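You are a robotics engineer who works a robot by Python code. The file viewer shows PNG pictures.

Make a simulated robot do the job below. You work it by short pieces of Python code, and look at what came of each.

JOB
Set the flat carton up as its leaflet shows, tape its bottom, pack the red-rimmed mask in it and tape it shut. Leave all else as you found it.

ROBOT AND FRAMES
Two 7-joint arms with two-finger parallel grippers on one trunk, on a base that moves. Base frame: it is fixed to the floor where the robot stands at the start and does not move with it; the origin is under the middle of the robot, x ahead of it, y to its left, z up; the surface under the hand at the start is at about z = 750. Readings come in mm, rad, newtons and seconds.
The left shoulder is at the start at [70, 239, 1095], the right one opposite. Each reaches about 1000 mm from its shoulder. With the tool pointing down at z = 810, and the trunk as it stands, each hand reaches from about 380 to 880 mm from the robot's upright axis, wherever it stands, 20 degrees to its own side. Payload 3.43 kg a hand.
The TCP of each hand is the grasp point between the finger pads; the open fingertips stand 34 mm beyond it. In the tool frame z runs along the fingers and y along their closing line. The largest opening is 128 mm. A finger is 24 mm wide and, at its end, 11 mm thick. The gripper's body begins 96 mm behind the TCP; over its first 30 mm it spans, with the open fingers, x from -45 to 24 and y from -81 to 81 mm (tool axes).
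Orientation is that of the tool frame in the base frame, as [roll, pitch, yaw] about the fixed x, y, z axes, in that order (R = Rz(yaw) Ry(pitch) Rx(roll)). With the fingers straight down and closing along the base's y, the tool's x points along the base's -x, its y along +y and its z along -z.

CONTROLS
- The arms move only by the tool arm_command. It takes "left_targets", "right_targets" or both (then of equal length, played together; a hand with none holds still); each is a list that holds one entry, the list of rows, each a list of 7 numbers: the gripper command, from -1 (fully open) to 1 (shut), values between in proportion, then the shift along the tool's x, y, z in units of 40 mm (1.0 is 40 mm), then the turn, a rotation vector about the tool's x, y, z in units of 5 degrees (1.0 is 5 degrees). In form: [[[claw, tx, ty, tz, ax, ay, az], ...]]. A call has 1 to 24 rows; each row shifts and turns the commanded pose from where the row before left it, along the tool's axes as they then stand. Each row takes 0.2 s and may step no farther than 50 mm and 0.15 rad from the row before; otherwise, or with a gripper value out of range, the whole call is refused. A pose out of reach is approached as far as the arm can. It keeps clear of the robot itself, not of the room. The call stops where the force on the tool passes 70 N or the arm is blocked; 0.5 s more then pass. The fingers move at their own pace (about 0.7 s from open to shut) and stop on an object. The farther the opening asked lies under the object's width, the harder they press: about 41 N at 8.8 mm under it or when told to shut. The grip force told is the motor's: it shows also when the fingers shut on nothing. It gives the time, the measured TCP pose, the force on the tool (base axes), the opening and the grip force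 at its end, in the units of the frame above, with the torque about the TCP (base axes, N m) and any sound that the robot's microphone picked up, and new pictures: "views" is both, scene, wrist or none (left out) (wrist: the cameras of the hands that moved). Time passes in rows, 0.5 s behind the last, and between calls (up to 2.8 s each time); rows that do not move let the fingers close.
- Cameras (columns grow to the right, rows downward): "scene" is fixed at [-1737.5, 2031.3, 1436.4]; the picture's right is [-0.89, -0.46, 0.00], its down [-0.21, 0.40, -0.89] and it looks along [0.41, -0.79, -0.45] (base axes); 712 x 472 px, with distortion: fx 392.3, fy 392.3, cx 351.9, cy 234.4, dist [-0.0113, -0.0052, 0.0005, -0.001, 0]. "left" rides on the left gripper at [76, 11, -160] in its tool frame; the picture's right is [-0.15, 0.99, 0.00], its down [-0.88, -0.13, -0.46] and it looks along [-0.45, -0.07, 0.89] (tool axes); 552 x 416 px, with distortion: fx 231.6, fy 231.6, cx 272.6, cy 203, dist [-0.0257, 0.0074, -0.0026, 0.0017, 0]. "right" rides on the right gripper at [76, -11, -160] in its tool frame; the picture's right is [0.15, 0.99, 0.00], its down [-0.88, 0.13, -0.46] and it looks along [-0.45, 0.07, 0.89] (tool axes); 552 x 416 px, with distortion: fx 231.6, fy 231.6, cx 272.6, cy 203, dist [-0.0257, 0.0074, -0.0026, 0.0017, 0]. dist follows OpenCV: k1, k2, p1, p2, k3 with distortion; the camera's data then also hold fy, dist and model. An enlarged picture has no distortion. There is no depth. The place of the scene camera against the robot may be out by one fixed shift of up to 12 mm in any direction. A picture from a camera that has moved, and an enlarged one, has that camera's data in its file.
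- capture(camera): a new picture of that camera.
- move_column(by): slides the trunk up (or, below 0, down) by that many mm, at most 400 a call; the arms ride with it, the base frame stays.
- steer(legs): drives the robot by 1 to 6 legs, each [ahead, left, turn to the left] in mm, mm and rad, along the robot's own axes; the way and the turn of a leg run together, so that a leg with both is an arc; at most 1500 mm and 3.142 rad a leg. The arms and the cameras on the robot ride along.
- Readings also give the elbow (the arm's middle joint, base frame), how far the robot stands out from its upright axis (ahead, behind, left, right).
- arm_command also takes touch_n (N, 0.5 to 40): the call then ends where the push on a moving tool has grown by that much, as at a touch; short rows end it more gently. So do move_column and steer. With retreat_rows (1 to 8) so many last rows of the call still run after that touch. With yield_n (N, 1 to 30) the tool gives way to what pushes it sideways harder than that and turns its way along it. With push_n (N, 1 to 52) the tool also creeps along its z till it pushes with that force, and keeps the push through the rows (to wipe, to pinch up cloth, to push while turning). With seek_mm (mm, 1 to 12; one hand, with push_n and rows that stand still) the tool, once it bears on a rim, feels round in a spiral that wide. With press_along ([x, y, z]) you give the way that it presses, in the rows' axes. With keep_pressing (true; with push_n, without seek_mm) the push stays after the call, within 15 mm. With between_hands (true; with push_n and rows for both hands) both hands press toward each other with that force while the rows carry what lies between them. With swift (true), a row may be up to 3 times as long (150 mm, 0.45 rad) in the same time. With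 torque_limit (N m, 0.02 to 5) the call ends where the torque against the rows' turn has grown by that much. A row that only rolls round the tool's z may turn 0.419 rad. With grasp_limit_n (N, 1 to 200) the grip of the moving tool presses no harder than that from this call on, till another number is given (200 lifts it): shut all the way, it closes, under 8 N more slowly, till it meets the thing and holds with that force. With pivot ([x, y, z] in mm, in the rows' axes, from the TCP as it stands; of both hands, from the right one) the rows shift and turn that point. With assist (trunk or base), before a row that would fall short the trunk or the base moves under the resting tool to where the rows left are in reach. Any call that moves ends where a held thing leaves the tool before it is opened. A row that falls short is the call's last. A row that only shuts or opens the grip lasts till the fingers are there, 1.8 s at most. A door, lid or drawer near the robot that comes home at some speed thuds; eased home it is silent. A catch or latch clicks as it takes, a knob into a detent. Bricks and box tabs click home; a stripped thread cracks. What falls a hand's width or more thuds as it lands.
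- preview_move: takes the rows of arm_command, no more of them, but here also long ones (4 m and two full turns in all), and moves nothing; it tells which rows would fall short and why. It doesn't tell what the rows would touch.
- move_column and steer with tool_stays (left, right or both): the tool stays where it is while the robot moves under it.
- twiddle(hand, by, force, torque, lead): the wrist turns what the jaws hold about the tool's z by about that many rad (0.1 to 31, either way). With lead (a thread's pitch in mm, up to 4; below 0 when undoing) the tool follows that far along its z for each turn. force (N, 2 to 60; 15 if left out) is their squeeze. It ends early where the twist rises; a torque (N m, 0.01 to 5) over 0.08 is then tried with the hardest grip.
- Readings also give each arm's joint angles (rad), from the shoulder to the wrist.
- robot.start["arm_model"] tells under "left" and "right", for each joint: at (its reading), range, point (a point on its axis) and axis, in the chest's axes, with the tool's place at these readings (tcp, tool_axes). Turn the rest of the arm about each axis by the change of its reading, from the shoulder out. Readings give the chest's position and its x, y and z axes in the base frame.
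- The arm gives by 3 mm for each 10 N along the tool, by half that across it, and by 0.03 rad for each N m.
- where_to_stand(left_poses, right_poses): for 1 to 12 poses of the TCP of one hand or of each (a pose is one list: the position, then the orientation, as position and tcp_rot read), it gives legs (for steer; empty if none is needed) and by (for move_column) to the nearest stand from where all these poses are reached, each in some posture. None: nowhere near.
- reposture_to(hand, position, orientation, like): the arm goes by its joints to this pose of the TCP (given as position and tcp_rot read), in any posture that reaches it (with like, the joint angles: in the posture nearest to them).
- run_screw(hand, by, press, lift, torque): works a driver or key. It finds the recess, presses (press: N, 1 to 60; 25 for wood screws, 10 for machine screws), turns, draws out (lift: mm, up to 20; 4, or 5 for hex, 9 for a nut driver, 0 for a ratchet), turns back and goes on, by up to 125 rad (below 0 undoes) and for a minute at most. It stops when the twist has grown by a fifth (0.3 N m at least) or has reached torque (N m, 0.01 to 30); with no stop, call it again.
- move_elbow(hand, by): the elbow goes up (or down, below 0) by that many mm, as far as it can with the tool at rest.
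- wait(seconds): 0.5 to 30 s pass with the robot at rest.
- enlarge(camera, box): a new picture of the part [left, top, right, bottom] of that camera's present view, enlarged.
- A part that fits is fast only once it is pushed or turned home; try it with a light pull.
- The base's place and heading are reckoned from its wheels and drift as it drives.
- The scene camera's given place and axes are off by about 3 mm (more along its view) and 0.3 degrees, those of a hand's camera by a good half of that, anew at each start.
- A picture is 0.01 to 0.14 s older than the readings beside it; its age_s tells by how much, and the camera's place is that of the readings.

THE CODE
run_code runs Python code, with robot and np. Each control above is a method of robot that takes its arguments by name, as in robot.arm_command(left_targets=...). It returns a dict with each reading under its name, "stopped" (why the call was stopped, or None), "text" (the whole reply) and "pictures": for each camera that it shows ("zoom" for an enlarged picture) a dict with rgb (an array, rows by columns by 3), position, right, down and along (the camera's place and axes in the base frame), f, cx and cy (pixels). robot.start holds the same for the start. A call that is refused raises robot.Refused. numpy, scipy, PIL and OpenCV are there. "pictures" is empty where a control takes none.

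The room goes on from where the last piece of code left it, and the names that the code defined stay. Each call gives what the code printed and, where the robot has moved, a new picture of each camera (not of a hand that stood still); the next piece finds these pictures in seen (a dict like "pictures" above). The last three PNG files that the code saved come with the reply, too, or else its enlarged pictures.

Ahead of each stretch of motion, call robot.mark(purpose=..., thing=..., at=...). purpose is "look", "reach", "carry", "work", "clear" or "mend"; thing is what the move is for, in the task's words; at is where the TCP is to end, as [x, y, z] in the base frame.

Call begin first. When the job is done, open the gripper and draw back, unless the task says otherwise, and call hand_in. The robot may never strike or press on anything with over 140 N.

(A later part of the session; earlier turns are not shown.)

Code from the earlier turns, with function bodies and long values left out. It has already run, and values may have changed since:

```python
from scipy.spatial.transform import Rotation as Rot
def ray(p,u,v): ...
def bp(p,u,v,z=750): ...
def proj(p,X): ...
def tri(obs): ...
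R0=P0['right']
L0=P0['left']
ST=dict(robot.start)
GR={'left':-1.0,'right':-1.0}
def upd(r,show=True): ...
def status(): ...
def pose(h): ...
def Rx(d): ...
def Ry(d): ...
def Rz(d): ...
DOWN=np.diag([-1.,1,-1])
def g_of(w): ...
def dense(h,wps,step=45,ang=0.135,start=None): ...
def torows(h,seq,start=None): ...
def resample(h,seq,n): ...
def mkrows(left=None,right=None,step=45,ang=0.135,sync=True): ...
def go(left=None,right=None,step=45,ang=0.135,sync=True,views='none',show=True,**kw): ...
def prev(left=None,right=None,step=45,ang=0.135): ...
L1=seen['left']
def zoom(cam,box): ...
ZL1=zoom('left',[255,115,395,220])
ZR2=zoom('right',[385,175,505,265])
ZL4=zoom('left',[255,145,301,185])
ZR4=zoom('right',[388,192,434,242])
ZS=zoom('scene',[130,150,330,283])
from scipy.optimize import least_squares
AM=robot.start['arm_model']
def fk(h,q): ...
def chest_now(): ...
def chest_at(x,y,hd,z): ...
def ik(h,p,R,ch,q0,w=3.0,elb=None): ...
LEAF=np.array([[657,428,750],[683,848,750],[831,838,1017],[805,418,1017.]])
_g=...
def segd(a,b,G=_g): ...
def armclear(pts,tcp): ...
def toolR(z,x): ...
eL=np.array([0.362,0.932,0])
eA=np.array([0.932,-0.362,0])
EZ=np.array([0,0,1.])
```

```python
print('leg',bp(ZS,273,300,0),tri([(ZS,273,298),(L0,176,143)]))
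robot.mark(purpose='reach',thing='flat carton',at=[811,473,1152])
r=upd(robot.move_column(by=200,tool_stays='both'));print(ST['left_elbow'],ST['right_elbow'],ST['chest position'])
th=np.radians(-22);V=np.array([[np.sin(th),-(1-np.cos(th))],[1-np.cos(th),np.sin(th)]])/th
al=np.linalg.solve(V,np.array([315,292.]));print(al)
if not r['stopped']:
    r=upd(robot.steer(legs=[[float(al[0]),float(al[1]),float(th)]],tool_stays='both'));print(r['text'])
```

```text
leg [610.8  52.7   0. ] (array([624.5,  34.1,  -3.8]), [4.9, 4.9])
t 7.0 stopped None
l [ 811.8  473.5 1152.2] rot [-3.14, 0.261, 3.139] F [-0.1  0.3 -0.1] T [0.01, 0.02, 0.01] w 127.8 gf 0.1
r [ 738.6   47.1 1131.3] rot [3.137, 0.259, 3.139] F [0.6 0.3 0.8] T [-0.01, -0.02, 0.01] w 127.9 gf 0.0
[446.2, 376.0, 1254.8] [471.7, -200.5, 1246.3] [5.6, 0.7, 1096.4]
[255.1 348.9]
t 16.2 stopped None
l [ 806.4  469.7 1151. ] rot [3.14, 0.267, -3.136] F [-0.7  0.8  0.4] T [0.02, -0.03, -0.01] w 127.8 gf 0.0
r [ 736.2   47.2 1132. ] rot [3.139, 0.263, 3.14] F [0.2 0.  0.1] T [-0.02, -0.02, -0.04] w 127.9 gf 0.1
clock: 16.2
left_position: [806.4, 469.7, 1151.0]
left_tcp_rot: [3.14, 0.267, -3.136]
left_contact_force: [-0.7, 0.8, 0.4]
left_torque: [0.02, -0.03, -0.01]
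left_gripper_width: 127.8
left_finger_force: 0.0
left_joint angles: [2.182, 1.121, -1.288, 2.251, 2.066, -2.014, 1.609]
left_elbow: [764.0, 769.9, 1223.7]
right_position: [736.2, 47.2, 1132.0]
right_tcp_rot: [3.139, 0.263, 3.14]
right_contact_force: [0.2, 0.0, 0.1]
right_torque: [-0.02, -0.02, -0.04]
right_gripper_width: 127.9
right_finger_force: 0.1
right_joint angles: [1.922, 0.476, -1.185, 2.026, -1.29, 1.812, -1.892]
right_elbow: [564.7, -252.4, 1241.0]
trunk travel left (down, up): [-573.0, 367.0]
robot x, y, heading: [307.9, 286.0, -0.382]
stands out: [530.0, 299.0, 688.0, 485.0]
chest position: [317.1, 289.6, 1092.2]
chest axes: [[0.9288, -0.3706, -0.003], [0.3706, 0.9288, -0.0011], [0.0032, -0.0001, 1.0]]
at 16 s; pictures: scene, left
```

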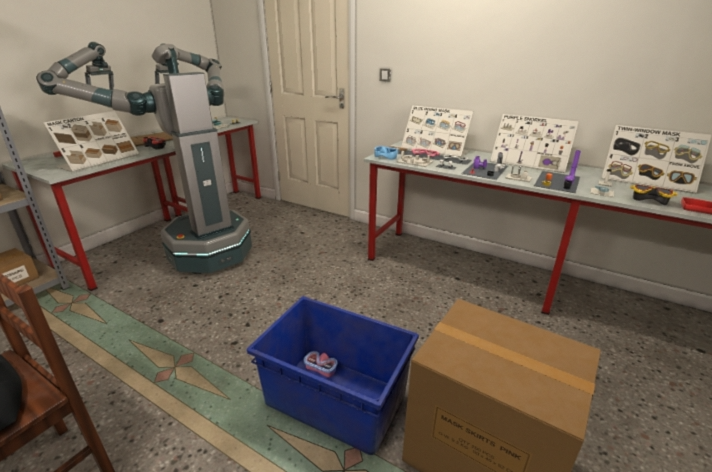

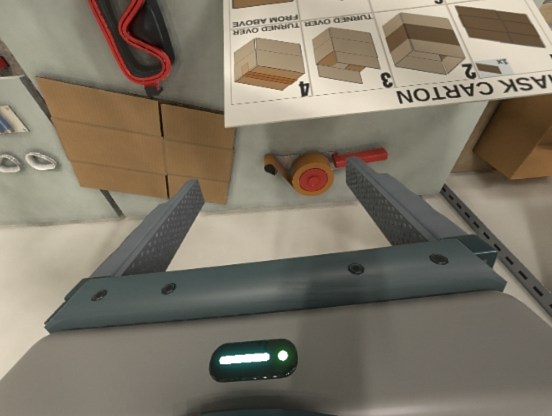

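```python
robot.mark(purpose='reach',thing='flat carton',at=[806,470,1151])
r=upd(robot.move_column(by=200,tool_stays='both'),False);print(r['text'])
```

```text
clock: 18.7
left_position: [805.8, 469.5, 1150.6]
left_tcp_rot: [3.14, 0.267, -3.136]
left_contact_force: [-0.8, 0.4, -0.2]
left_torque: [0.0, 0.0, 0.03]
left_gripper_width: 127.8
left_finger_force: 0.0
left_joint angles: [1.97, 1.241, -1.389, 2.496, 1.831, -1.819, 1.649]
left_elbow: [756.8, 796.1, 1288.4]
left hand out of reach, approached as far as the arm can: row 1
right_position: [736.4, 45.4, 1130.7]
right_tcp_rot: [3.139, 0.261, -3.141]
right_contact_force: [0.7, -0.8, 0.0]
right_torque: [-0.02, 0.02, 0.01]
right_gripper_width: 127.9
right_finger_force: 0.1
right_joint angles: [1.726, 0.515, -1.304, 2.22, -1.513, 1.698, -1.808]
right_elbow: [574.6, -271.1, 1289.9]
trunk travel left (down, up): [-699.0, 241.0]
robot x, y, heading: [307.8, 285.9, -0.38]
stands out: [530.0, 299.0, 704.0, 496.0]
chest position: [316.5, 289.1, 1218.7]
chest axes: [[0.9288, -0.3705, -0.0032], [0.3705, 0.9288, -0.001], [0.0034, -0.0002, 1.0]]
at 19 s; pictures: scene
```

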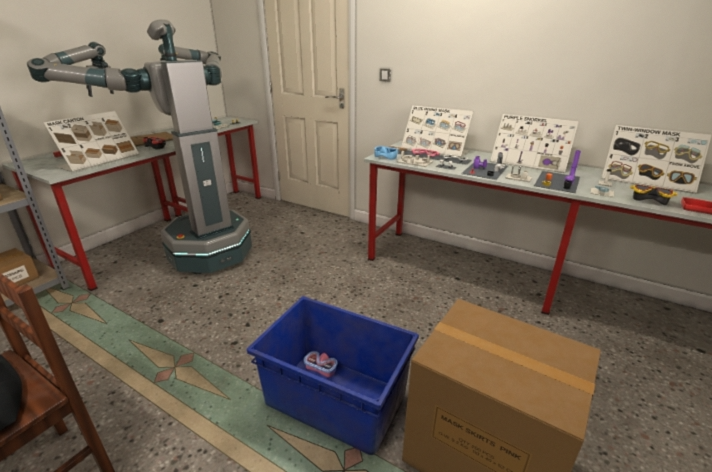

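```python
ZL5=zoom('left',[20,50,250,220])
ZR5=zoom('right',[200,65,420,240])
ch=chest_now()
for dz in (0,80):
  ch2=(ch[0]+[0,0,dz],ch[1]);print(dz)
  for n,h,p,R in [('P3','left',[1028,357,786],toolR(-EZ,eL)),('P3lean','left',np.array([985,245,785])+eL*34,toolR(-EZ-0.84*eL,eL)),('gun','left',[1042,645,787],toolR(-EZ,[0,1,0])),('P1','right',[875,-52,786],toolR(-EZ,-eA)),('P1top','right',[890,0,945],toolR(-EZ,-eA))]:
        q,e,ea,pts=ik(h,p,R,ch2,ST[h+'_joint angles'],w=1)
        print('  ',n,np.round(q,2).tolist(),round(e,1),round(ea,1),'elb',pts[3],armclear(pts,p))
```

```text
0
   P3 [1.35, 0.78, -1.76, 1.49, 1.44, -1.22, -0.82] 0.0 0.0 elb [ 863.6  626.6 1143.2] (133, 130, 231)
   P3lean [0.94, 0.8, -1.19, 1.34, 1.85, -1.11, -1.29] 0.0 0.0 elb [ 818.3  651.  1039.7] (23, 22, 252)
   gun [1.3, 1.21, -1.75, 1.4, 1.55, -1.13, -0.99] 0.0 0.0 elb [ 769.1  784.1 1166.4] (160, 107, 223)
   P1 [1.26, 0.4, -1.61, 1.42, -1.83, 1.38, -2.1] 0.0 0.0 elb [ 597.3 -230.7 1095.3] (642, 475, 475)
   P1top [1.47, 0.34, -1.51, 1.51, -1.67, 1.59, -1.98] 0.0 0.0 elb [ 629.9 -216.2 1177.5] (639, 457, 427)
80
   P3 [1.25, 0.71, -1.8, 1.35, 1.41, -1.09, -0.86] 0.0 0.0 elb [ 861.4  603.4 1183.1] (172, 154, 231)
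   P3lean [0.84, 0.7, -1.17, 1.15, 1.85, -1.07, -1.45] 0.0 0.0 elb [ 807.9  622.4 1079.8] (64, 54, 252)
   gun [1.14, 1.12, -1.73, 1.26, 1.56, -0.99, -1.04] 0.0 0.0 elb [ 782.2  759.8 1206.7] (195, 131, 223)
   P1 [1.17, 0.35, -1.65, 1.28, -1.88, 1.26, -2.16] 0.0 0.0 elb [ 596.8 -208.4 1134.1] (649, 475, 475)
   P1top [1.36, 0.33, -1.57, 1.47, -1.76, 1.49, -2.0] 0.0 0.0 elb [ 626.6 -209.7 1214.1] (656, 457, 427)
at 19 s; pictures: 034_zoom.png, 035_zoom.png
```

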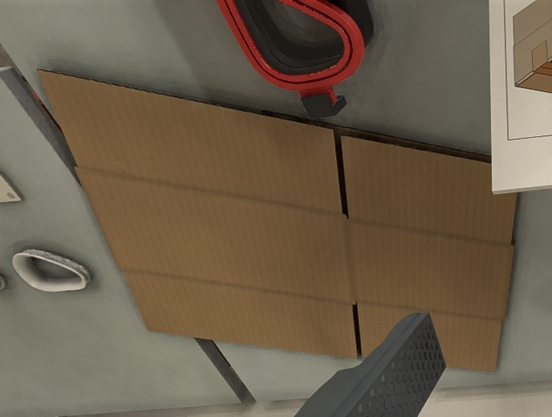

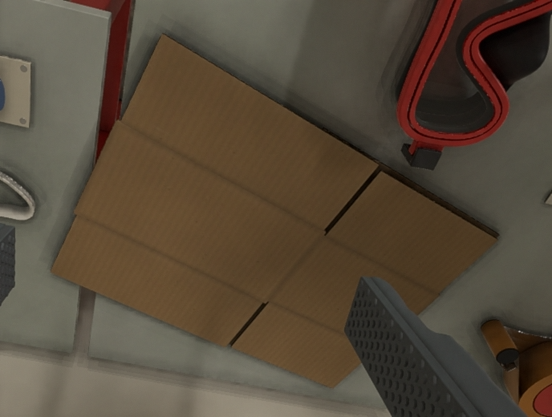

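```python
pts=dict(A=((163,34),(38,69)),Acr=((119,120),(76,167)),Bcr=((75,214),(121,269)),B=((52,270),(148,330)),s1i=((326,233),(345,215)),s2i=((265,303),(355,303)),C=((334,387),(496,371)))
for n,(a,b) in pts.items():
    X,e=tri([(ZR5,*a),(ZL5,*b)]); print(n,X,e,bp(ZR5,*a,759),bp(ZL5,*b,759))
print('D',bp(ZR5,497,237,759),'Dcr',bp(ZL5,514,245,759),'Ccr',bp(ZL5,504,320,759))
print('ring',bp(ZR5,35,208,757),bp(ZL5,90,280,757),bp(ZL5,70,258,757))
Z=zoom('scene',[20,20,140,110])
```

```text
A [747.5  14.7 762.7] [0.3, 0.3] [748.7  14.5 759. ] [747.6  11.5 759. ]
Acr [825.8 -17.5 763. ] [0.2, 0.2] [827.2 -17.9 759. ] [827.1 -21.4 759. ]
Bcr [933.2 -57.7 761.1] [0.0, 0.0] [934.4 -58.1 759. ] [934.1 -59.9 759. ]
B [1010.7  -83.3  763.1] [1.0, 1.0] [1012.6  -84.   759. ] [1014.4  -88.6  759. ]
s1i [909.7 206.5 764.6] [0.6, 0.6] [913.7 208.4 759. ] [911.4 203.8 759. ]
s2i [1016.1  166.9  761.1] [0.7, 0.7] [1018.6  167.5  759. ] [1016.6  166.   759. ]
C [1150.7  296.2  755.2] [0.3, 0.3] [1146.3  294.2  759. ] [1147.9  297.4  759. ]
D [888.9 386.7 759. ] Dcr [971.9 365.7 759. ] Ccr [1068.6  329.1  759. ]
ring [ 935.3 -100.6  757. ] [ 942.5 -104.3  757. ] [ 914.5 -104.1  757. ]
at 19 s; pictures: 036_zoom.png
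```

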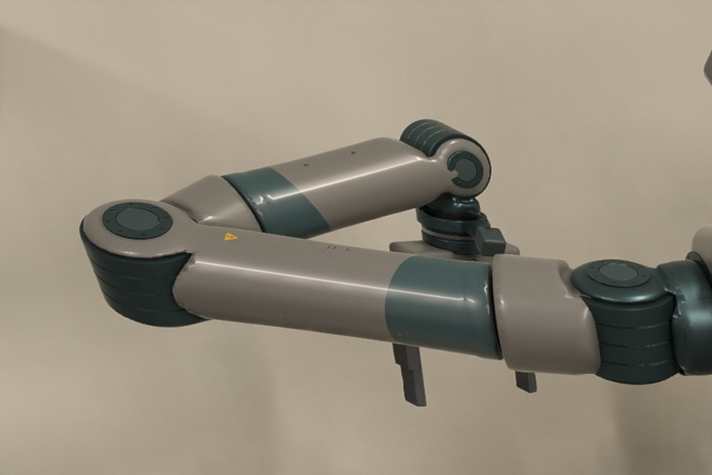

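```python
ang0=-20.5
eA=Rz(ang0)[:,0];eL=Rz(ang0)[:,1];O=np.array([879.7,-38.2,0])
def W(a,l,z): return O+a*eA+l*eL+z*EZ
def toW(p): d=np.array(p)-O; return np.array([d@eA,d@eL,p[2]])
RL=toolR(-EZ,-eA);RR=toolR(-EZ,eL)
def elbows():
    cp,cR=chest_now()
    for h in('left','right'):
        a,b,pts=fk(h,ST[h+'_joint angles']);pts=pts@cR.T+cp
        print(h,'W',toW(ST[h+'_position']),'q',ST[h+'_joint angles'],'elb',ST[h+'_elbow'],'leaflet',armclear(pts,ST[h+'_position']))
L=[([960,400,1090],Rz(-12)@Ry(-6)@DOWN,1),(W(0,436,890),RL,1)];Rr=[(W(0,-24,860),RR,g_of(60))]
r=prev(left=L,right=Rr)
if 'short' not in r['text']:
    robot.mark(purpose='reach',thing='flat carton',at=W(0,436,890).tolist())
    r=go(left=L,right=Rr);elbows()
```

```text
every row is in reach
t 23.0 stopped None
l [1031.6  370.7  891.9] rot [-3.139, 0.001, 2.787] F [-0.6  0.   0.6] T [0.0, -0.01, -0.02] w 0.0 gf 27.7
r [872.8 -59.1 861.3] rot [3.137, 0.002, 1.217] F [ 0.4 -0.1  0.4] T [0.03, 0.02, 0.03] w 59.7 gf 0.0
left joints allow a turn about the tool's z of: [3.665, -2.269]
right joints allow a turn about the tool's z of: [3.665, -2.443]
left W [ -0.9 436.2 891.9] q [1.436, 0.869, -1.607, 1.62, 1.475, -1.431, 0.784] elb [856.6, 660.1, 1182.3] leaflet (166, 167, 228)
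right W [  0.9 -22.  861.3] q [1.29, 0.454, -1.457, 1.538, -1.831, 1.546, -0.524] elb [590.7, -247.6, 1114.6] leaflet (653, 488, 481)
at 23 s; pictures: scene, right, left
```

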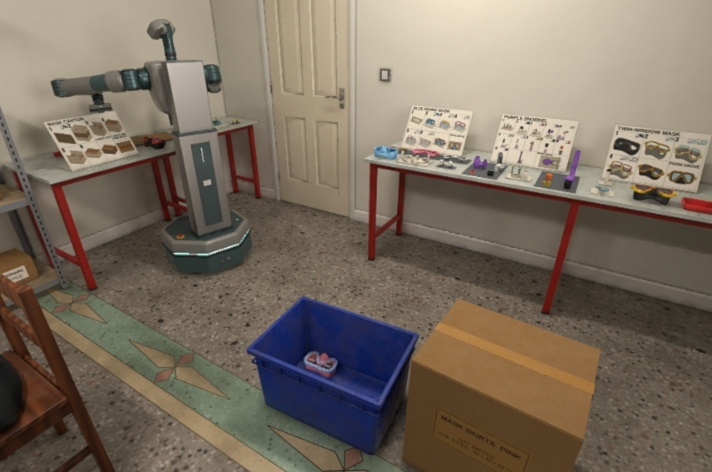

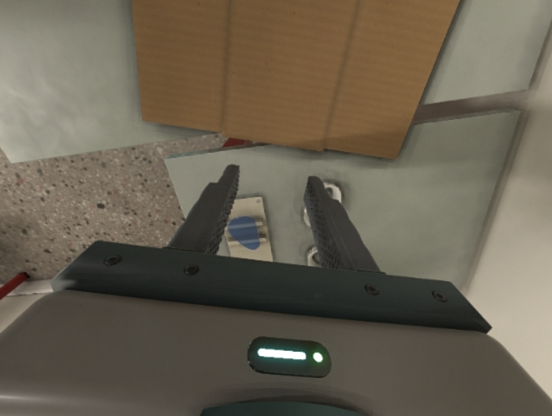

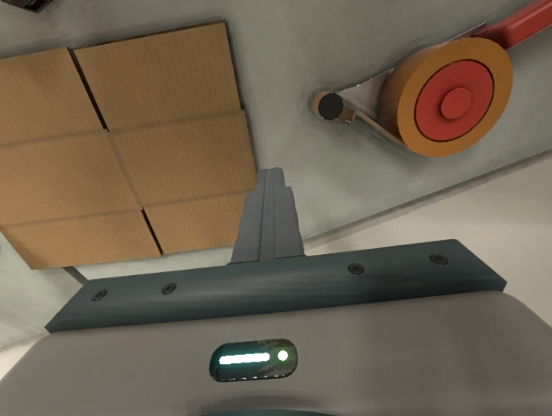

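```python
L2=seen['left'];R2=seen['right']
ZL6=zoom('left',[190,10,390,200])
ZR6=zoom('right',[190,90,370,200])
ZL7=zoom('left',[295,0,552,170])
```

```text
at 23 s; pictures: 040_zoom.png, 041_zoom.png, 042_zoom.png
```

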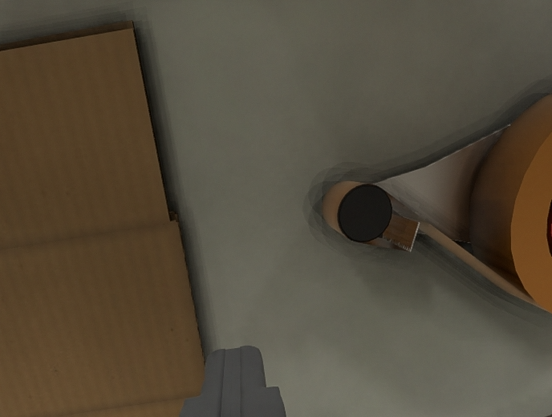

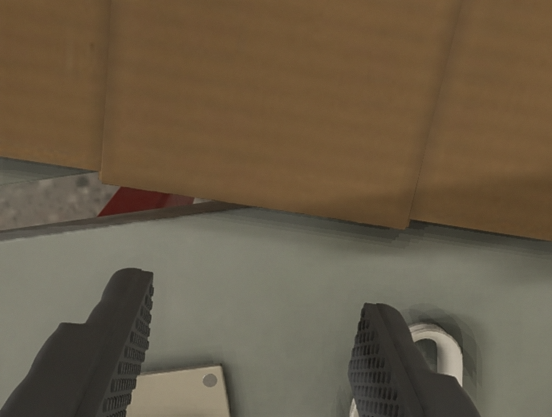

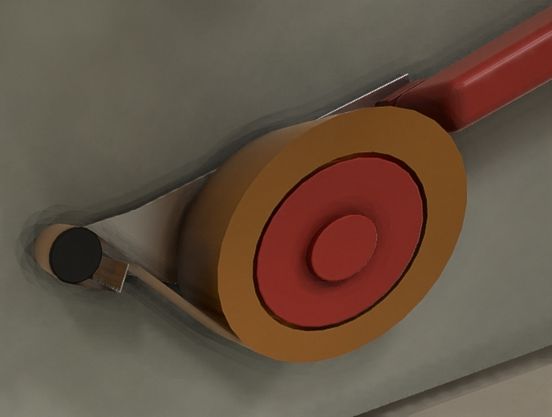

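```python
for n,uv in dict(D=(133,28),Dcr=(179,221),Ccr=(204,394)).items(): print(n,toW(bp(ZL6,*uv,758)))
for n,uv in dict(Acr=(101,183),Bcr=(407,229)).items(): print(n,toW(bp(ZR6,*uv,758)))
print('A,B',toW(bp(R2,142,121,758)),toW(bp(R2,398,158,758)))
for n,uv in dict(s1o_short=(75,47),s1o_long=(68,47),s1i=(106,130),s2i=(143,208),s2o=(162,254)).items(): print(n,toW(bp(L2,*uv,761)))
X,e=tri([(ZR6,101,183),(ZL5,76,167),(ZR5,119,120)]);print(toW(X),e)
X,e=tri([(ZR6,407,229),(ZL5,121,269),(ZR5,75,214)]);print(toW(X),e)
X,e=tri([(ZL6,133,28),(ZR5,497,237)]);print(toW(X),e)
print('roller',*tri([(ZL6,365,212),(ZL4,173,238),(ZR4,235,190)]),bp(ZL6,365,212,803))
print('blade',bp(ZL6,410,251,803),bp(ZL6,419,222,803),'hub',bp(ZL7,345,247,805))
```

```text
D [-141.3  406.2  758. ]
Dcr [-55.4 410.9 758. ]
Ccr [ 48.  406.4 758. ]
Acr [-57.5  -6.9 758. ]
Bcr [ 57.   -6.7 758. ]
A,B [-145.3   -3.2  758. ] [146.   -1.1 758. ]
s1o_short [-144.3  242.9  761. ]
s1o_long [-145.4  235.4  761. ]
s1i [-58.6 236.3 761. ]
s2i [ 52.  238.8 761. ]
s2o [136.7 235.5 761. ]
[-56.8  -2.1 761.9] [3.8, 1.4, 2.7]
[ 56.7  -1.9 761.2] [4.1, 2.1, 2.3]
[-140.5  405.2  755.2] [1.5, 1.5]
roller [1011.3  446.3  807.6] [4.5, 1.0, 4.6] [1008.2  449.3  803. ]
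blade [1034.4  461.5  803. ] [1024.2  469.6  803. ] hub [1065.2  559.6  805. ]
at 23 s; pictures: none, as the robot has not moved
```

```python
robot.mark(purpose='reach',thing='flat carton',at=W(0,431,786).tolist())
r=go(left=[(W(0,431,802),RL)],right=[(W(0,-27,802),RR)],step=35,show=False)
r=go(right=[(W(0,-27,778),RR)],step=2.0,touch_n=3);elbows()
r=go(left=[(W(0,431,778),RL)],step=2.0,touch_n=3);elbows()
```

```text
t 27.1 stopped stopped in row 12 (right hand): the force on the tool changed by as much as was asked; the commanded pose now lies on the row's line, as far along as the tool got
l [1031.   364.9  802.8] rot [-3.138, 0.0, 2.778] F [-0.8 -0.3 -0.5] T [-0.03, 0.01, 0.02] w 0.0 gf 28.4
r [868.5 -63.2 784.4] rot [-3.142, 0.001, 1.213] F [ 0.   1.2 -0.1] T [0.0, 0.0, 0.07] w 59.7 gf 0.1
right joints allow a turn about the tool's z of: [4.014, -2.443]
stopped in row 12 (right hand): the force on the tool changed by as much as was asked; the commanded pose now lies on the row's line, as far along as the tool got
left W [  0.5 430.6 802.8] q [1.328, 0.822, -1.674, 1.539, 1.407, -1.283, 0.768] elb [858.5, 642.9, 1142.5] leaflet (130, 128, 227)
right W [ -1.7 -27.3 784.4] q [1.196, 0.438, -1.499, 1.456, -1.902, 1.443, -0.565] elb [583.1, -238.1, 1074.6] leaflet (646, 486, 485)
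t 30.2 stopped stopped in row 13 (left hand): the force on the tool changed by as much as was asked; the commanded pose now lies on the row's line, as far along as the tool got
l [1028.5  366.   783.8] rot [-3.141, -0.003, 2.781] F [-0.9  0.4  0.7] T [0.06, 0.02, 0.04] w 0.0 gf 29.1
r [868.6 -63.3 784.4] rot [-3.142, 0.003, 1.213] F [-1.3  0.7  0.6] T [-0.01, 0.02, -0.01] w 59.7 gf 0.0
left joints allow a turn about the tool's z of: [3.665, -2.269]
stopped in row 13 (left hand): the force on the tool changed by as much as was asked; the commanded pose now lies on the row's line, as far along as the tool got
left W [ -2.2 430.7 783.8] q [1.297, 0.808, -1.674, 1.513, 1.391, -1.26, 0.759] elb [856.9, 640.6, 1131.9] leaflet (120, 118, 226)
right W [ -1.6 -27.4 784.4] q [1.196, 0.436, -1.499, 1.454, -1.902, 1.443, -0.565] elb [583.1, -238.1, 1074.6] leaflet (646, 485, 485)
at 30 s; pictures: scene, right, left
```

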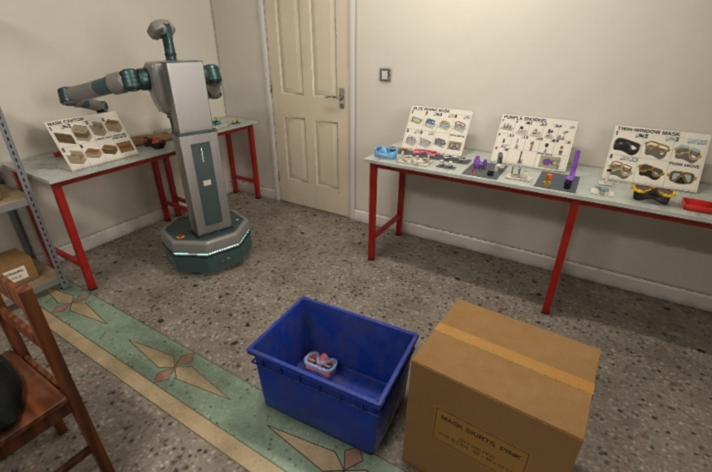

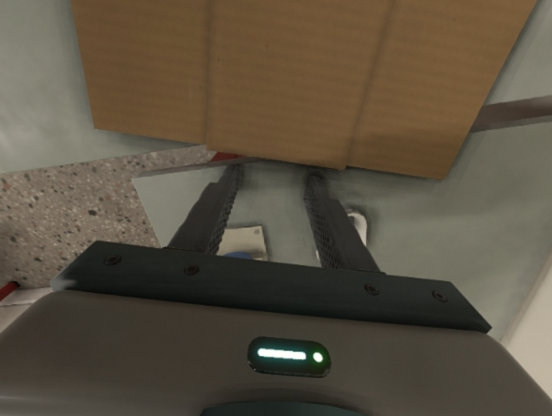

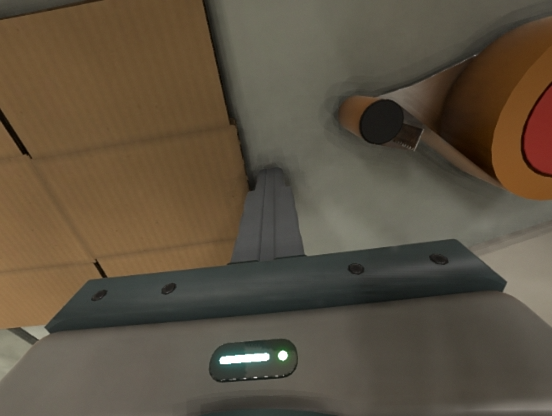

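```python
robot.mark(purpose='work',thing='flat carton',at=W(-1,412,784.8).tolist())
r=go(left=[(W(-1,428,784.8),RL),(W(-1,411,784.8),RL)],right=[(W(-1,-24,785.3),RR),(W(-1,-14,785.3),RR)],step=1.5,touch_n=10);elbows()
```

```text
t 33.6 stopped None
l [1026.2  349.4  784.3] rot [3.128, 0.003, 2.789] F [3.  8.1 0.7] T [0.25, -0.11, -0.01] w 0.0 gf 28.5
r [873.6 -54.1 784.8] rot [-3.139, 0.009, 1.214] F [-2.6 -7.3  0.3] T [-0.21, 0.05, 0.16] w 59.7 gf 0.9
left joints allow a turn about the tool's z of: [3.84, -2.269]
right joints allow a turn about the tool's z of: [4.014, -2.443]
left W [  1.5 414.4 784.3] q [1.299, 0.782, -1.672, 1.524, 1.368, -1.276, 0.813] elb [859.6, 626.5, 1127.9] leaflet (120, 119, 225)
right W [ -0.1 -17.  784.8] q [1.201, 0.412, -1.503, 1.443, -1.906, 1.454, -0.553] elb [591.7, -228.7, 1074.5] leaflet (642, 474, 474)
at 34 s; pictures: scene, right, left
```

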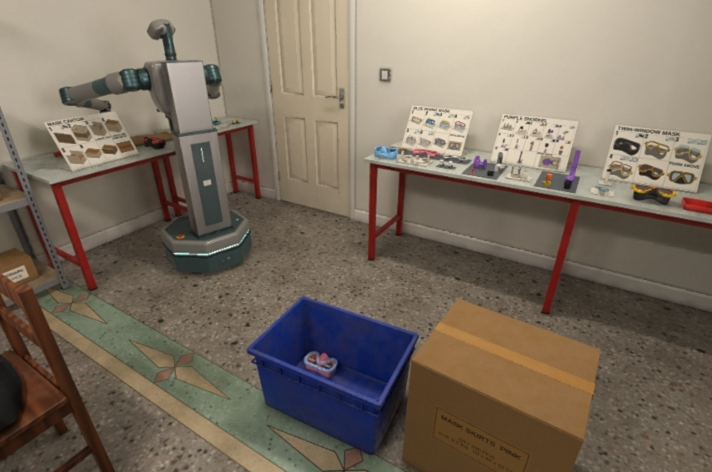

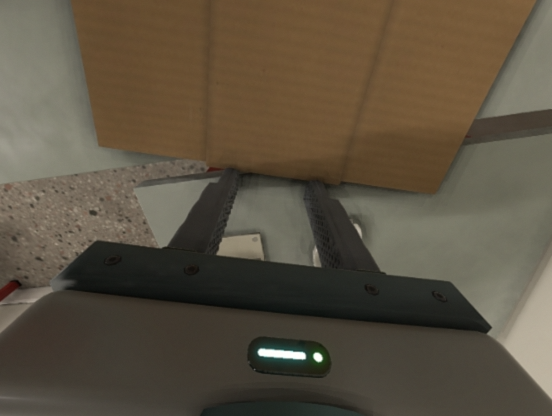

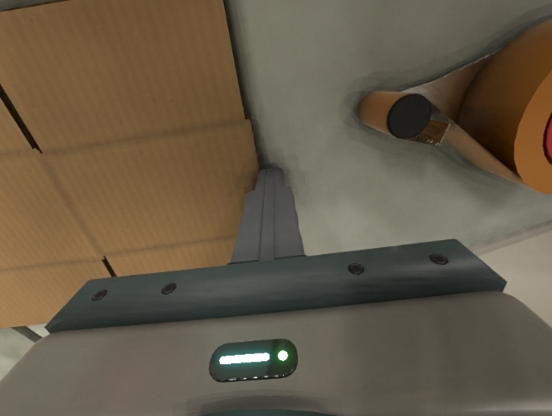

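```python
CMD={'left':(W(-1,411,784.8),RL),'right':(W(-1,-14,785.3),RR)}
def mpose(h): return np.array(ST[h+'_position'],float),Rot.from_euler('xyz',ST[h+'_tcp_rot']).as_matrix()
def pose(h): return CMD[h]
def sync(*hs):
    for h in hs or('left','right'): CMD[h]=mpose(h)
def go(left=None,right=None,step=45,ang=0.135,syn=True,views='none',show=True,**kw):
    seqs={h:dense(h,w,step,ang) for h,w in(('left',left),('right',right)) if w is not None}
    n=max(len(s) for s in seqs.values())
    for h in seqs:
        if len(seqs[h])<n: seqs[h]=resample(h,seqs[h],n) if syn else seqs[h]+[seqs[h][-1]]*(n-len(seqs[h]))
    rows={h:torows(h,s) for h,s in seqs.items()}
    nc=int(np.ceil(n/24)); per=int(np.ceil(n/nc)); ex=[]
    keys=('clock','left_','right_','trunk travel','robot x','stands out','chest ','left joints','right joints')
    for i in range(0,n,per):
        a={h+'_targets':[r[i:i+per]] for h,r in rows.items()}
        if views!='none' and i+per>=n: a['views']=views
        r=robot.arm_command(**a,**kw); upd(r,False)
        ex+=[l for l in r['text'].split('\n') if not l.startswith(keys)]
        bad=bool(r['stopped']) or 'out of reach' in r['text']
        for h in rows:
            GR[h]=rows[h][i:i+per][-1][0]
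            CMD[h]=mpose(h) if bad or 'push_n' in kw or 'yield_n' in kw else seqs[h][i:i+per][-1][:2]
        if bad: break
    r['bad']=bad
    if show or bad:
        st2(*rows.keys())
    if ex: print('\n'.join(ex))
    return r
def st2(*hs):
    cp,cR=chest_now();print('t',ST['clock'])
    for h in hs or('left','right'):
        a,b,pts=fk(h,ST[h+'_joint angles']);pts=pts@cR.T+cp;p,R=mpose(h);F=np.array(ST[h+'_contact_force']);T=np.array(ST[h+'_torque'])
        print(h[0],'W',toW(p),'err',toW(p)-toW(CMD[h][0]),'aerr %.1f'%np.degrees(Rot.from_matrix(R@CMD[h][1].T).magnitude()),'Fw',np.array([F@eA,F@eL,F[2]]),'Tw',[round(float(x),2) for x in(T@eA,T@eL,T[2])],'w',ST[h+'_gripper_width'],'gf',ST[h+'_finger_force'])
        print('   q',ST[h+'_joint angles'],'elbW',toW(ST[h+'_elbow']),'leaf',armclear(pts,p))
def P3(th,extra=4): 
    t=np.radians(th); return W(-1,411-extra-242*(1-np.cos(t)),784.8+242*np.sin(t))
robot.mark(purpose='work',thing='flat carton',at=P3(20).tolist())
r=go(left=[(P3(0,3),RL),(P3(1),RL)]+[(P3(t),RL) for t in (3,5,8,11,14,17,20)]);st2('right')
```

```text
t 35.9
l W [ -0.1 401.3 866.4] err [ 0.9  8.9 -1.2] aerr 1.9 Fw [ 0.1 20.4  3.8] Tw [0.64, 0.03, -0.04] w 0.0 gf 28.9
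   q [1.415, 0.794, -1.639, 1.621, 1.424, -1.419, 0.876] elbW [-246.3  622.2 1166.5] leaf (156, 159, 226)
t 35.9
r W [ -0.1 -20.8 784.3] err [ 0.9 -6.8 -1. ] aerr 1.3 Fw [ -1.5 -18.2   0.2] Tw [-0.44, -0.11, 0.22] w 59.7 gf 0.0
   q [1.201, 0.415, -1.506, 1.443, -1.913, 1.459, -0.555] elbW [-206.8 -283.9 1077.4] leaf (642, 475, 475)
at 36 s; pictures: scene, right, left
```

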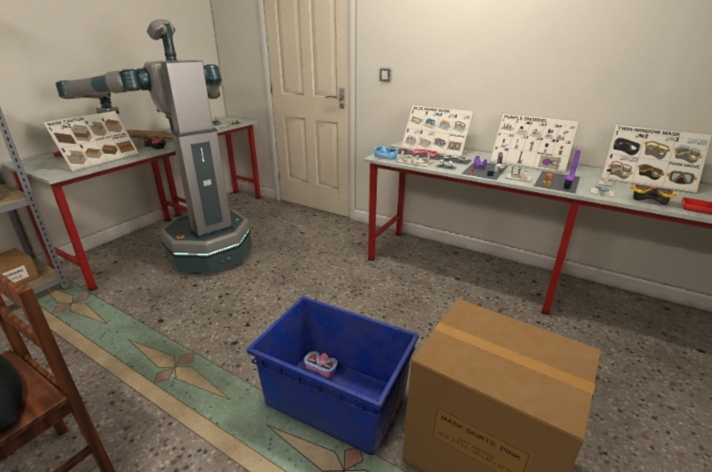

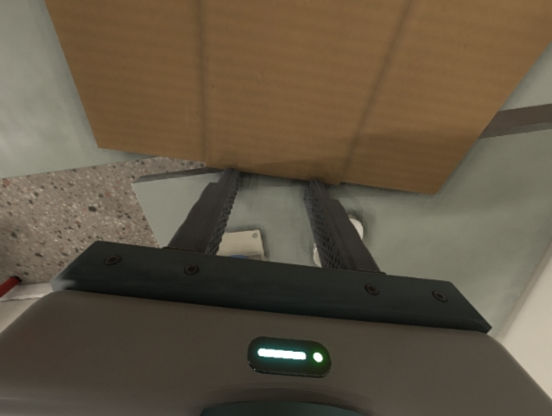

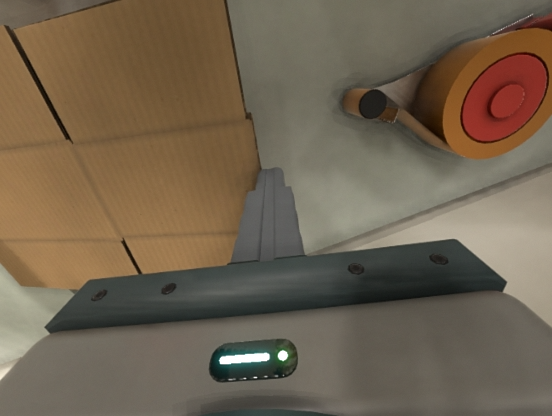

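```python
Z=zoom('scene',[112,112,182,158])
```

```text
at 36 s; pictures: 051_zoom.png
```

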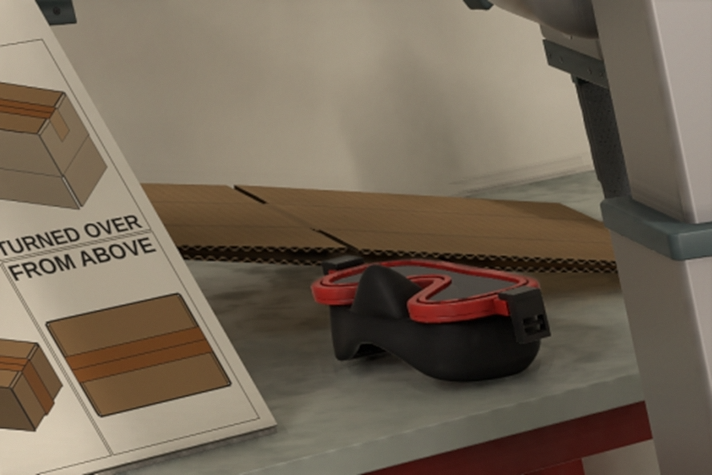

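```python
import os,glob
print(os.getcwd(),sorted(glob.glob('*.png'))[-8:])
Zb=zoom('scene',[124,130,184,146])
ZLb=zoom('left',[190,0,310,200])
ZRb=zoom('right',[180,130,370,210])
```

```text
/workdir/runs/start0 []
at 36 s; pictures: 052_zoom.png, 053_zoom.png, 054_zoom.png
```

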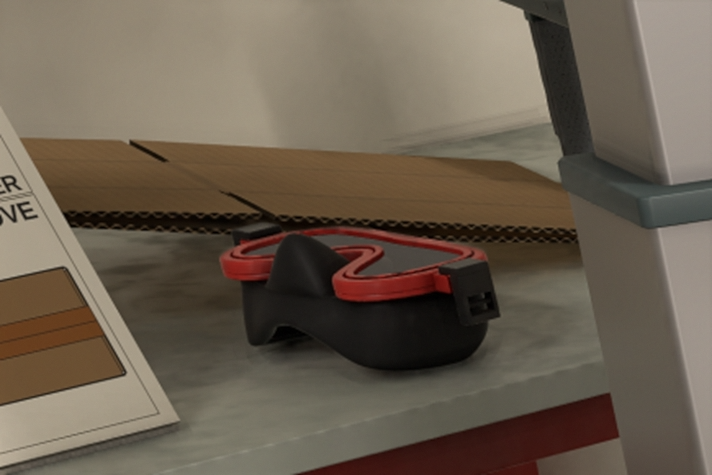

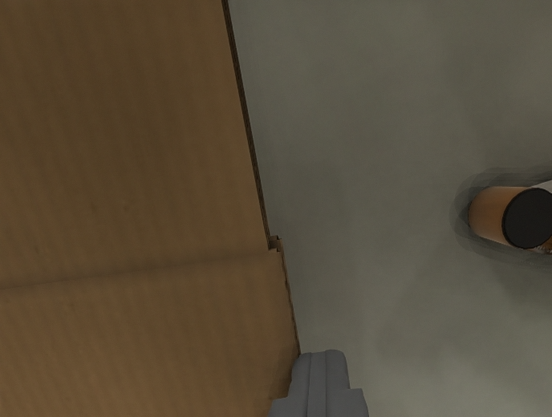

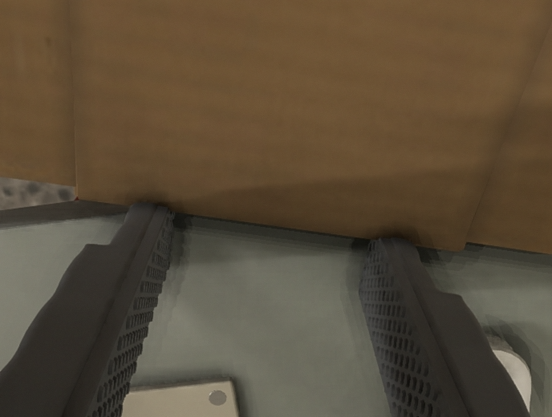

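```python
robot.mark(purpose='work',thing='flat carton')
pl=CMD['left'][0];pr=CMD['right'][0]
r=go(left=[(pl-7*eL-1.5*EZ,RL,None,5),(None,None,None,2)],right=[(pr+6*eL+0.5*EZ,RR,None,5),(None,None,None,2)])
Zb=zoom('scene',[124,130,184,146])
```

```text
t 37.3
l W [ -0.  396.4 868.9] err [ 1.  11.   2.8] aerr 2.3 Fw [-0.4 25.   7.4] Tw [0.73, 0.09, -0.08] w 0.0 gf 28.0
   q [1.417, 0.784, -1.639, 1.621, 1.421, -1.426, 0.887] elbW [-241.2  616.9 1167.7] leaf (158, 160, 227)
r W [ -0.1 -19.1 784.5] err [  0.9 -11.1  -1.3] aerr 1.8 Fw [ -1.6 -25.5   0.8] Tw [-0.6, -0.12, 0.23] w 59.7 gf 0.2
   q [1.203, 0.405, -1.51, 1.436, -1.915, 1.466, -0.55] elbW [-201.6 -279.7 1077.3] leaf (641, 472, 472)
at 37 s; pictures: scene, left, 056_zoom.png
```

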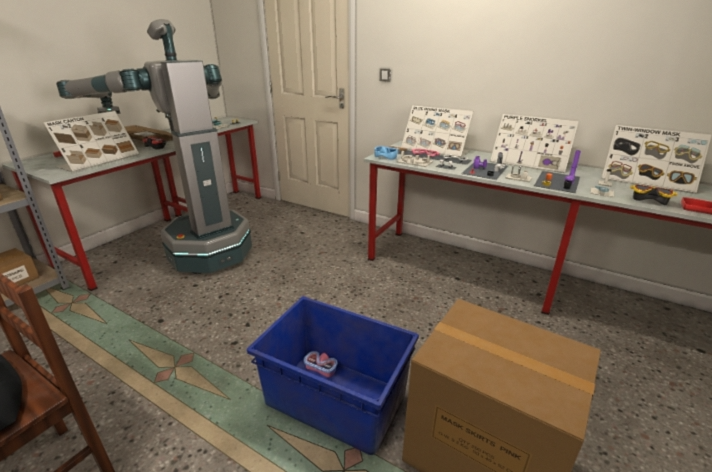

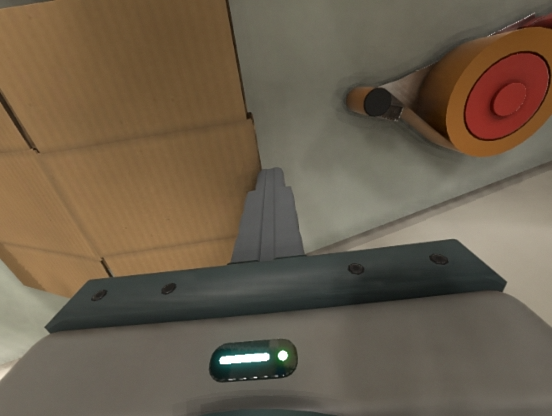

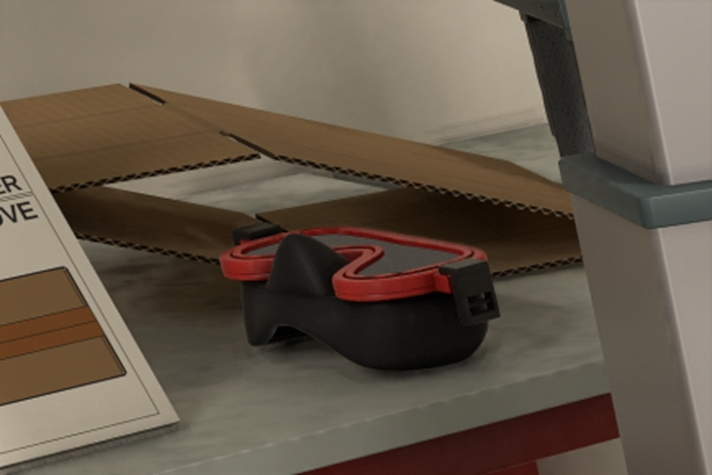

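```python
def P3b(th,Fr=14,drop=0):
    t=np.radians(th);T=2.0
    Fh=Fr*np.cos(t)+T*np.sin(t);Fz=Fr*np.sin(t)-T*np.cos(t)
    return W(-1,182-0.965*Fh+243*np.cos(t),783.6+243*np.sin(t)-0.35*Fz-drop)
seq=[(23,22,0),(27,19,0),(31,17,0),(35,16,0),(39,15,1),(43,14,2),(47,13,3),(51,12,4),(55,11,5)]
robot.mark(purpose='work',thing='flat carton',at=P3b(*seq[-1]).tolist())
r=go(left=[(P3b(*s),RL) for s in seq]+[(None,None,None,2)]);st2('right')
Zb=zoom('scene',[104,100,194,160])
```

```text
t 39.7
l W [ -0.2 315.5 980.8] err [0.8 1.8 5.9] aerr 1.2 Fw [ 1.3 10.9 13.6] Tw [0.24, 0.06, 0.17] w 0.0 gf 28.5
   q [1.585, 0.675, -1.58, 1.67, 1.566, -1.58, 1.028] elbW [-212.2  579.7 1220.8] leaf (204, 217, 245)
t 39.7
r W [ -1.3 -15.3 783.8] err [-0.3 -7.3 -2. ] aerr 1.2 Fw [ -0.9 -18.2   1.6] Tw [-0.46, -0.23, 0.15] w 59.7 gf 0.2
   q [1.208, 0.405, -1.504, 1.443, -1.908, 1.468, -0.546] elbW [-203.7 -277.8 1074.2] leaf (641, 473, 473)
at 40 s; pictures: scene, right, left, 059_zoom.png
```

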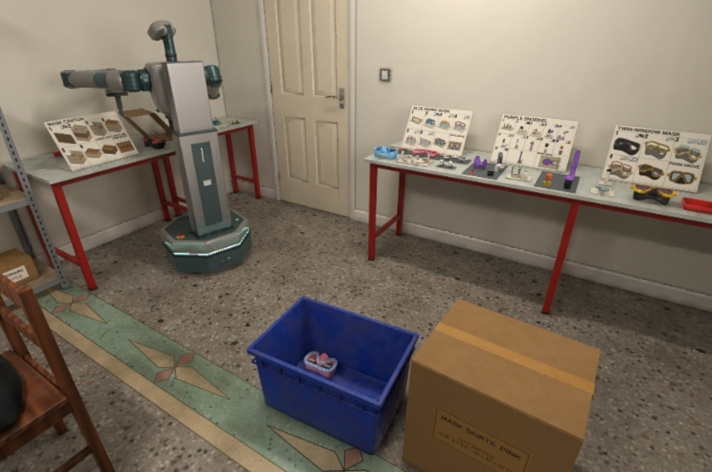

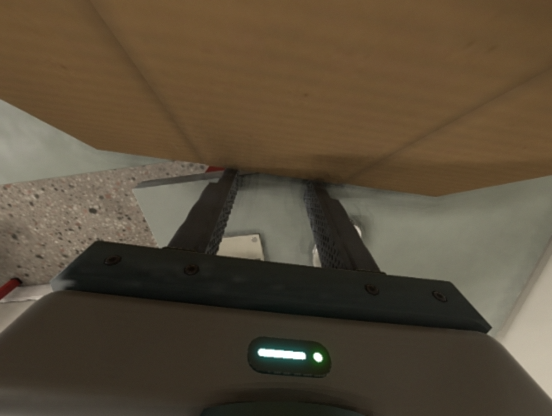

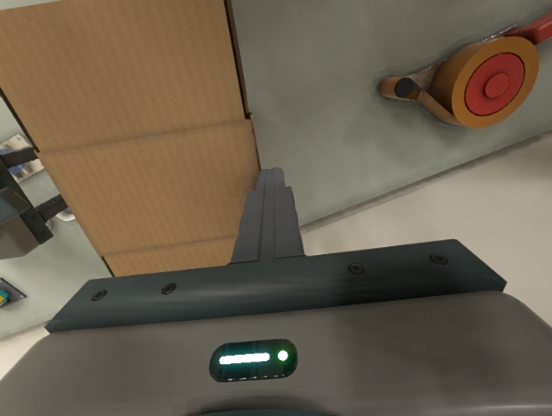

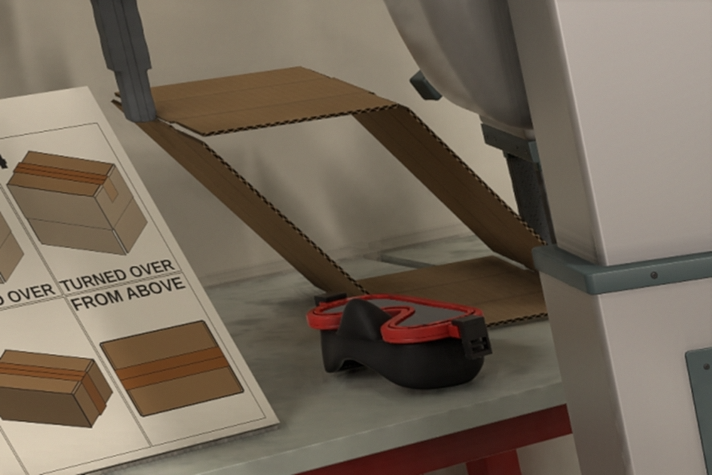

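```python
def P3c(th,P2,Fr,drop):
    t=np.radians(th);T=1.2
    Fh=Fr*np.cos(t)+T*np.sin(t);Fz=Fr*np.sin(t)-T*np.cos(t)
    return W(-1,P2+12-0.4*Fh+243*np.cos(t),783.5+243*np.sin(t)-0.4*Fz-drop)
def stopP(lam,lc=3):
    s,c=np.sin(np.radians(lam)),np.cos(np.radians(lam))
    R=toolR(-EZ*c+eL*s,eL*c+EZ*s)
    corner=W(-1,lc,751.5+24*s+lam/15)
    return corner-R@np.array([12,0,34.]),R
seq=[(57,163.5,14,0,4),(60,164,12,0,8),(63,165,10,0,12),(66,166,9,0,16),(69,167,8,1,19),(72,167,8,2,22),(75,167,7,4,25),(78,167,7,5,28),(81,167,6,6,31),(84,167,6,7,34)]
L=[(P3c(*s[:4]),RL) for s in seq]+[(None,None,None,2)];Rr=[stopP(s[4]) for s in seq]+[(None,None,None,2)]
r=prev(left=L[:-1],right=Rr[:-1])
if 'short' not in r['text']:
    robot.mark(purpose='work',thing='flat carton',at=L[-2][0].tolist())
    r=go(left=L,right=Rr)
    Zb=zoom('scene',[104,100,194,160])
```

```text
every row is in reach
t 42.2
l W [   1.1  201.5 1024.1] err [ 2.1 -2.1  8.3] aerr 0.6 Fw [ 0.3  2.4 16. ] Tw [-0.09, 0.02, 0.03] w 0.0 gf 28.3
   q [1.641, 0.457, -1.546, 1.595, 1.623, -1.623, 1.168] elbW [-171.4  497.4 1243.3] leaf (220, 242, 305)
r W [ -1.1 -26.9 787.7] err [-0.1 -0.9 -1. ] aerr 0.3 Fw [ 0.  -0.6 -2.1] Tw [-0.03, 0.03, 0.01] w 59.7 gf 0.0
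   q [0.997, 0.616, -1.227, 1.438, -1.543, 1.122, -0.965] elbW [-270.6 -361.4 1022.1] leaf (664, 606, 514)
at 42 s; pictures: scene, right, left, 063_zoom.png
```

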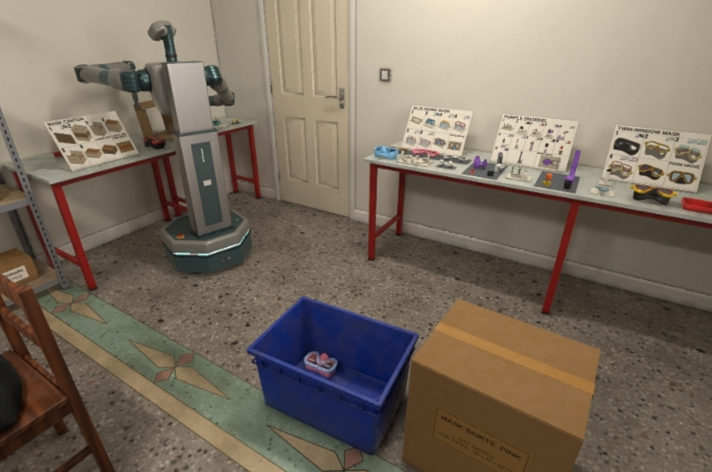

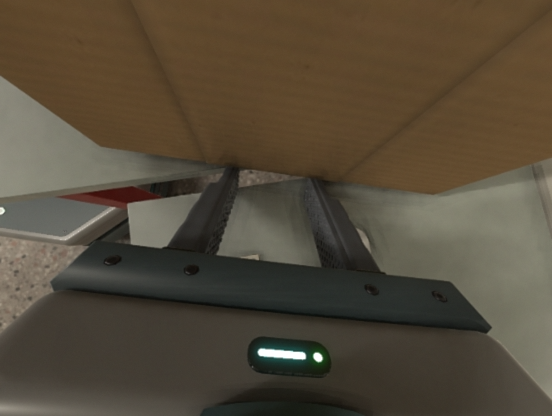

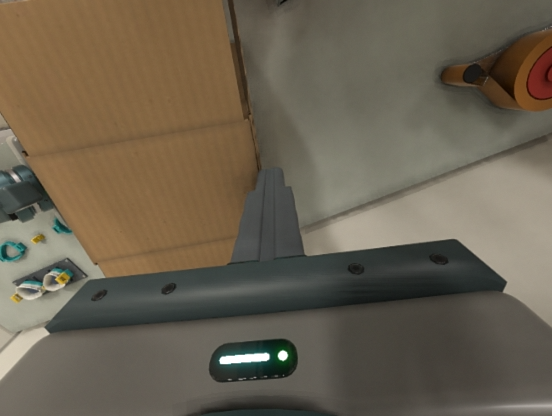

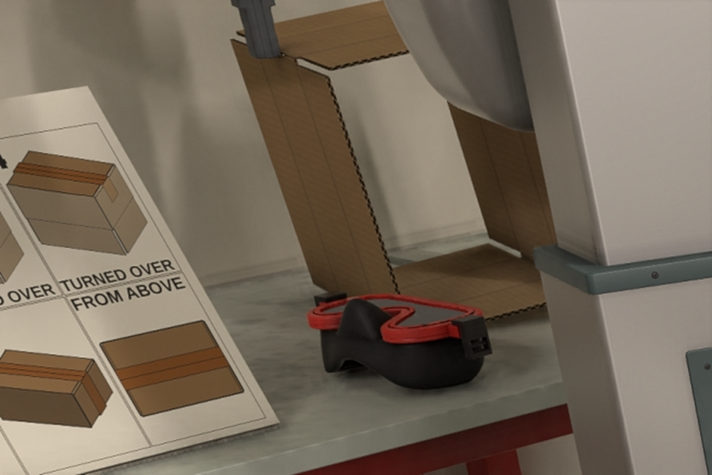

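```python
seq=[(87,167,6,5,38),(90,167,6,4,41),(93,167,6,3,44),(96,167,6,3,47),(99,167,6,3,49),(102,167,6,3,50)]
L=[(P3c(*s[:4]),RL) for s in seq]+[(None,None,None,3)];Rr=[stopP(s[4]) for s in seq]+[(None,None,None,3)]
robot.mark(purpose='work',thing='flat carton',at=L[-2][0].tolist())
r=go(left=L,right=Rr)
Zb=zoom('scene',[104,90,194,160])
```

```text
t 44.0
l W [   1.4  124.9 1018.8] err [ 2.4 -3.6  3.1] aerr 0.3 Fw [ 0.1 -0.7  9.1] Tw [-0.11, 0.1, 0.05] w 0.0 gf 28.5
   q [1.63, 0.295, -1.548, 1.496, 1.618, -1.614, 1.229] elbW [-149.5  429.1 1240.5] leaf (220, 241, 360)
r W [ -0.8 -31.5 785.6] err [ 0.2 -0.7 -0.3] aerr 0.1 Fw [ 0.8 -0.2 -1.9] Tw [-0.06, -0.06, -0.03] w 59.7 gf 0.0
   q [0.866, 0.632, -1.079, 1.335, -1.295, 1.073, -1.262] elbW [-299.5 -366.9  994. ] leaf (665, 659, 518)
at 44 s; pictures: scene, right, left, 066_zoom.png
```

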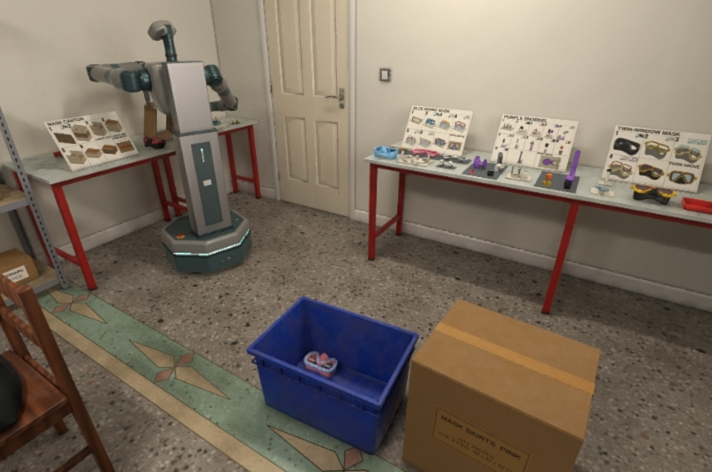

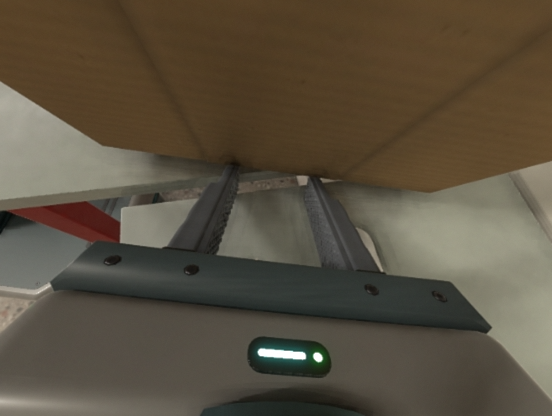

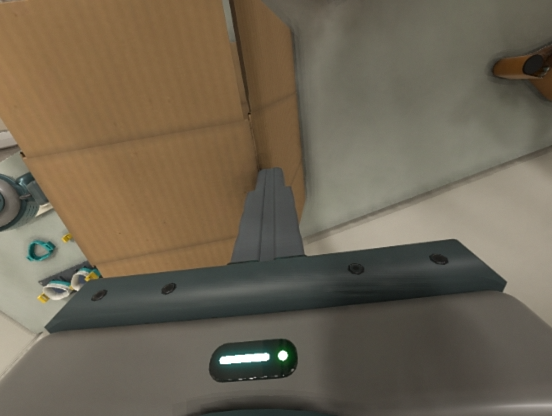

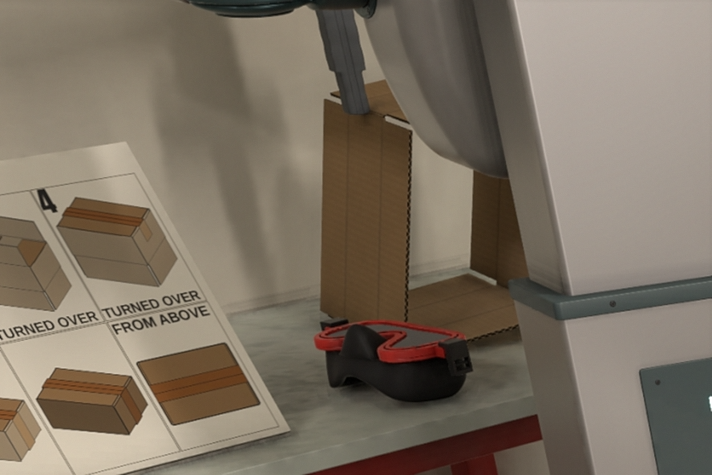

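```python
def meanF(sec=1.0,hs=('left','right')):
    r=robot.wait(seconds=sec);upd(r,False)
    for h in hs:
        F=np.array(ST[h+'_contact_force']);T=np.array(ST[h+'_torque']);print(h,'meanF',[round(float(x),2) for x in(F@eA,F@eL,F[2])],'T',[round(float(x),3) for x in(T@eA,T@eL,T[2])])
    return r
robot.mark(purpose='work',thing='flat carton',at=P3c(90,167,4,1).tolist())
r=go(left=[(P3c(t,167,4,1),RL) for t in(99,96,93,90)]+[(None,None,None,5)])
```

```text
t 45.9
l W [   0.2  175.8 1026.6] err [ 1.2 -2.7  2.7] aerr 0.5 Fw [0.9 0.1 7.1] Tw [-0.06, -0.05, 0.0] w 0.0 gf 28.6
   q [1.635, 0.403, -1.532, 1.569, 1.618, -1.632, 1.194] elbW [-164.8  475.8 1247.5] leaf (221, 243, 322)
at 46 s; pictures: scene, left
```

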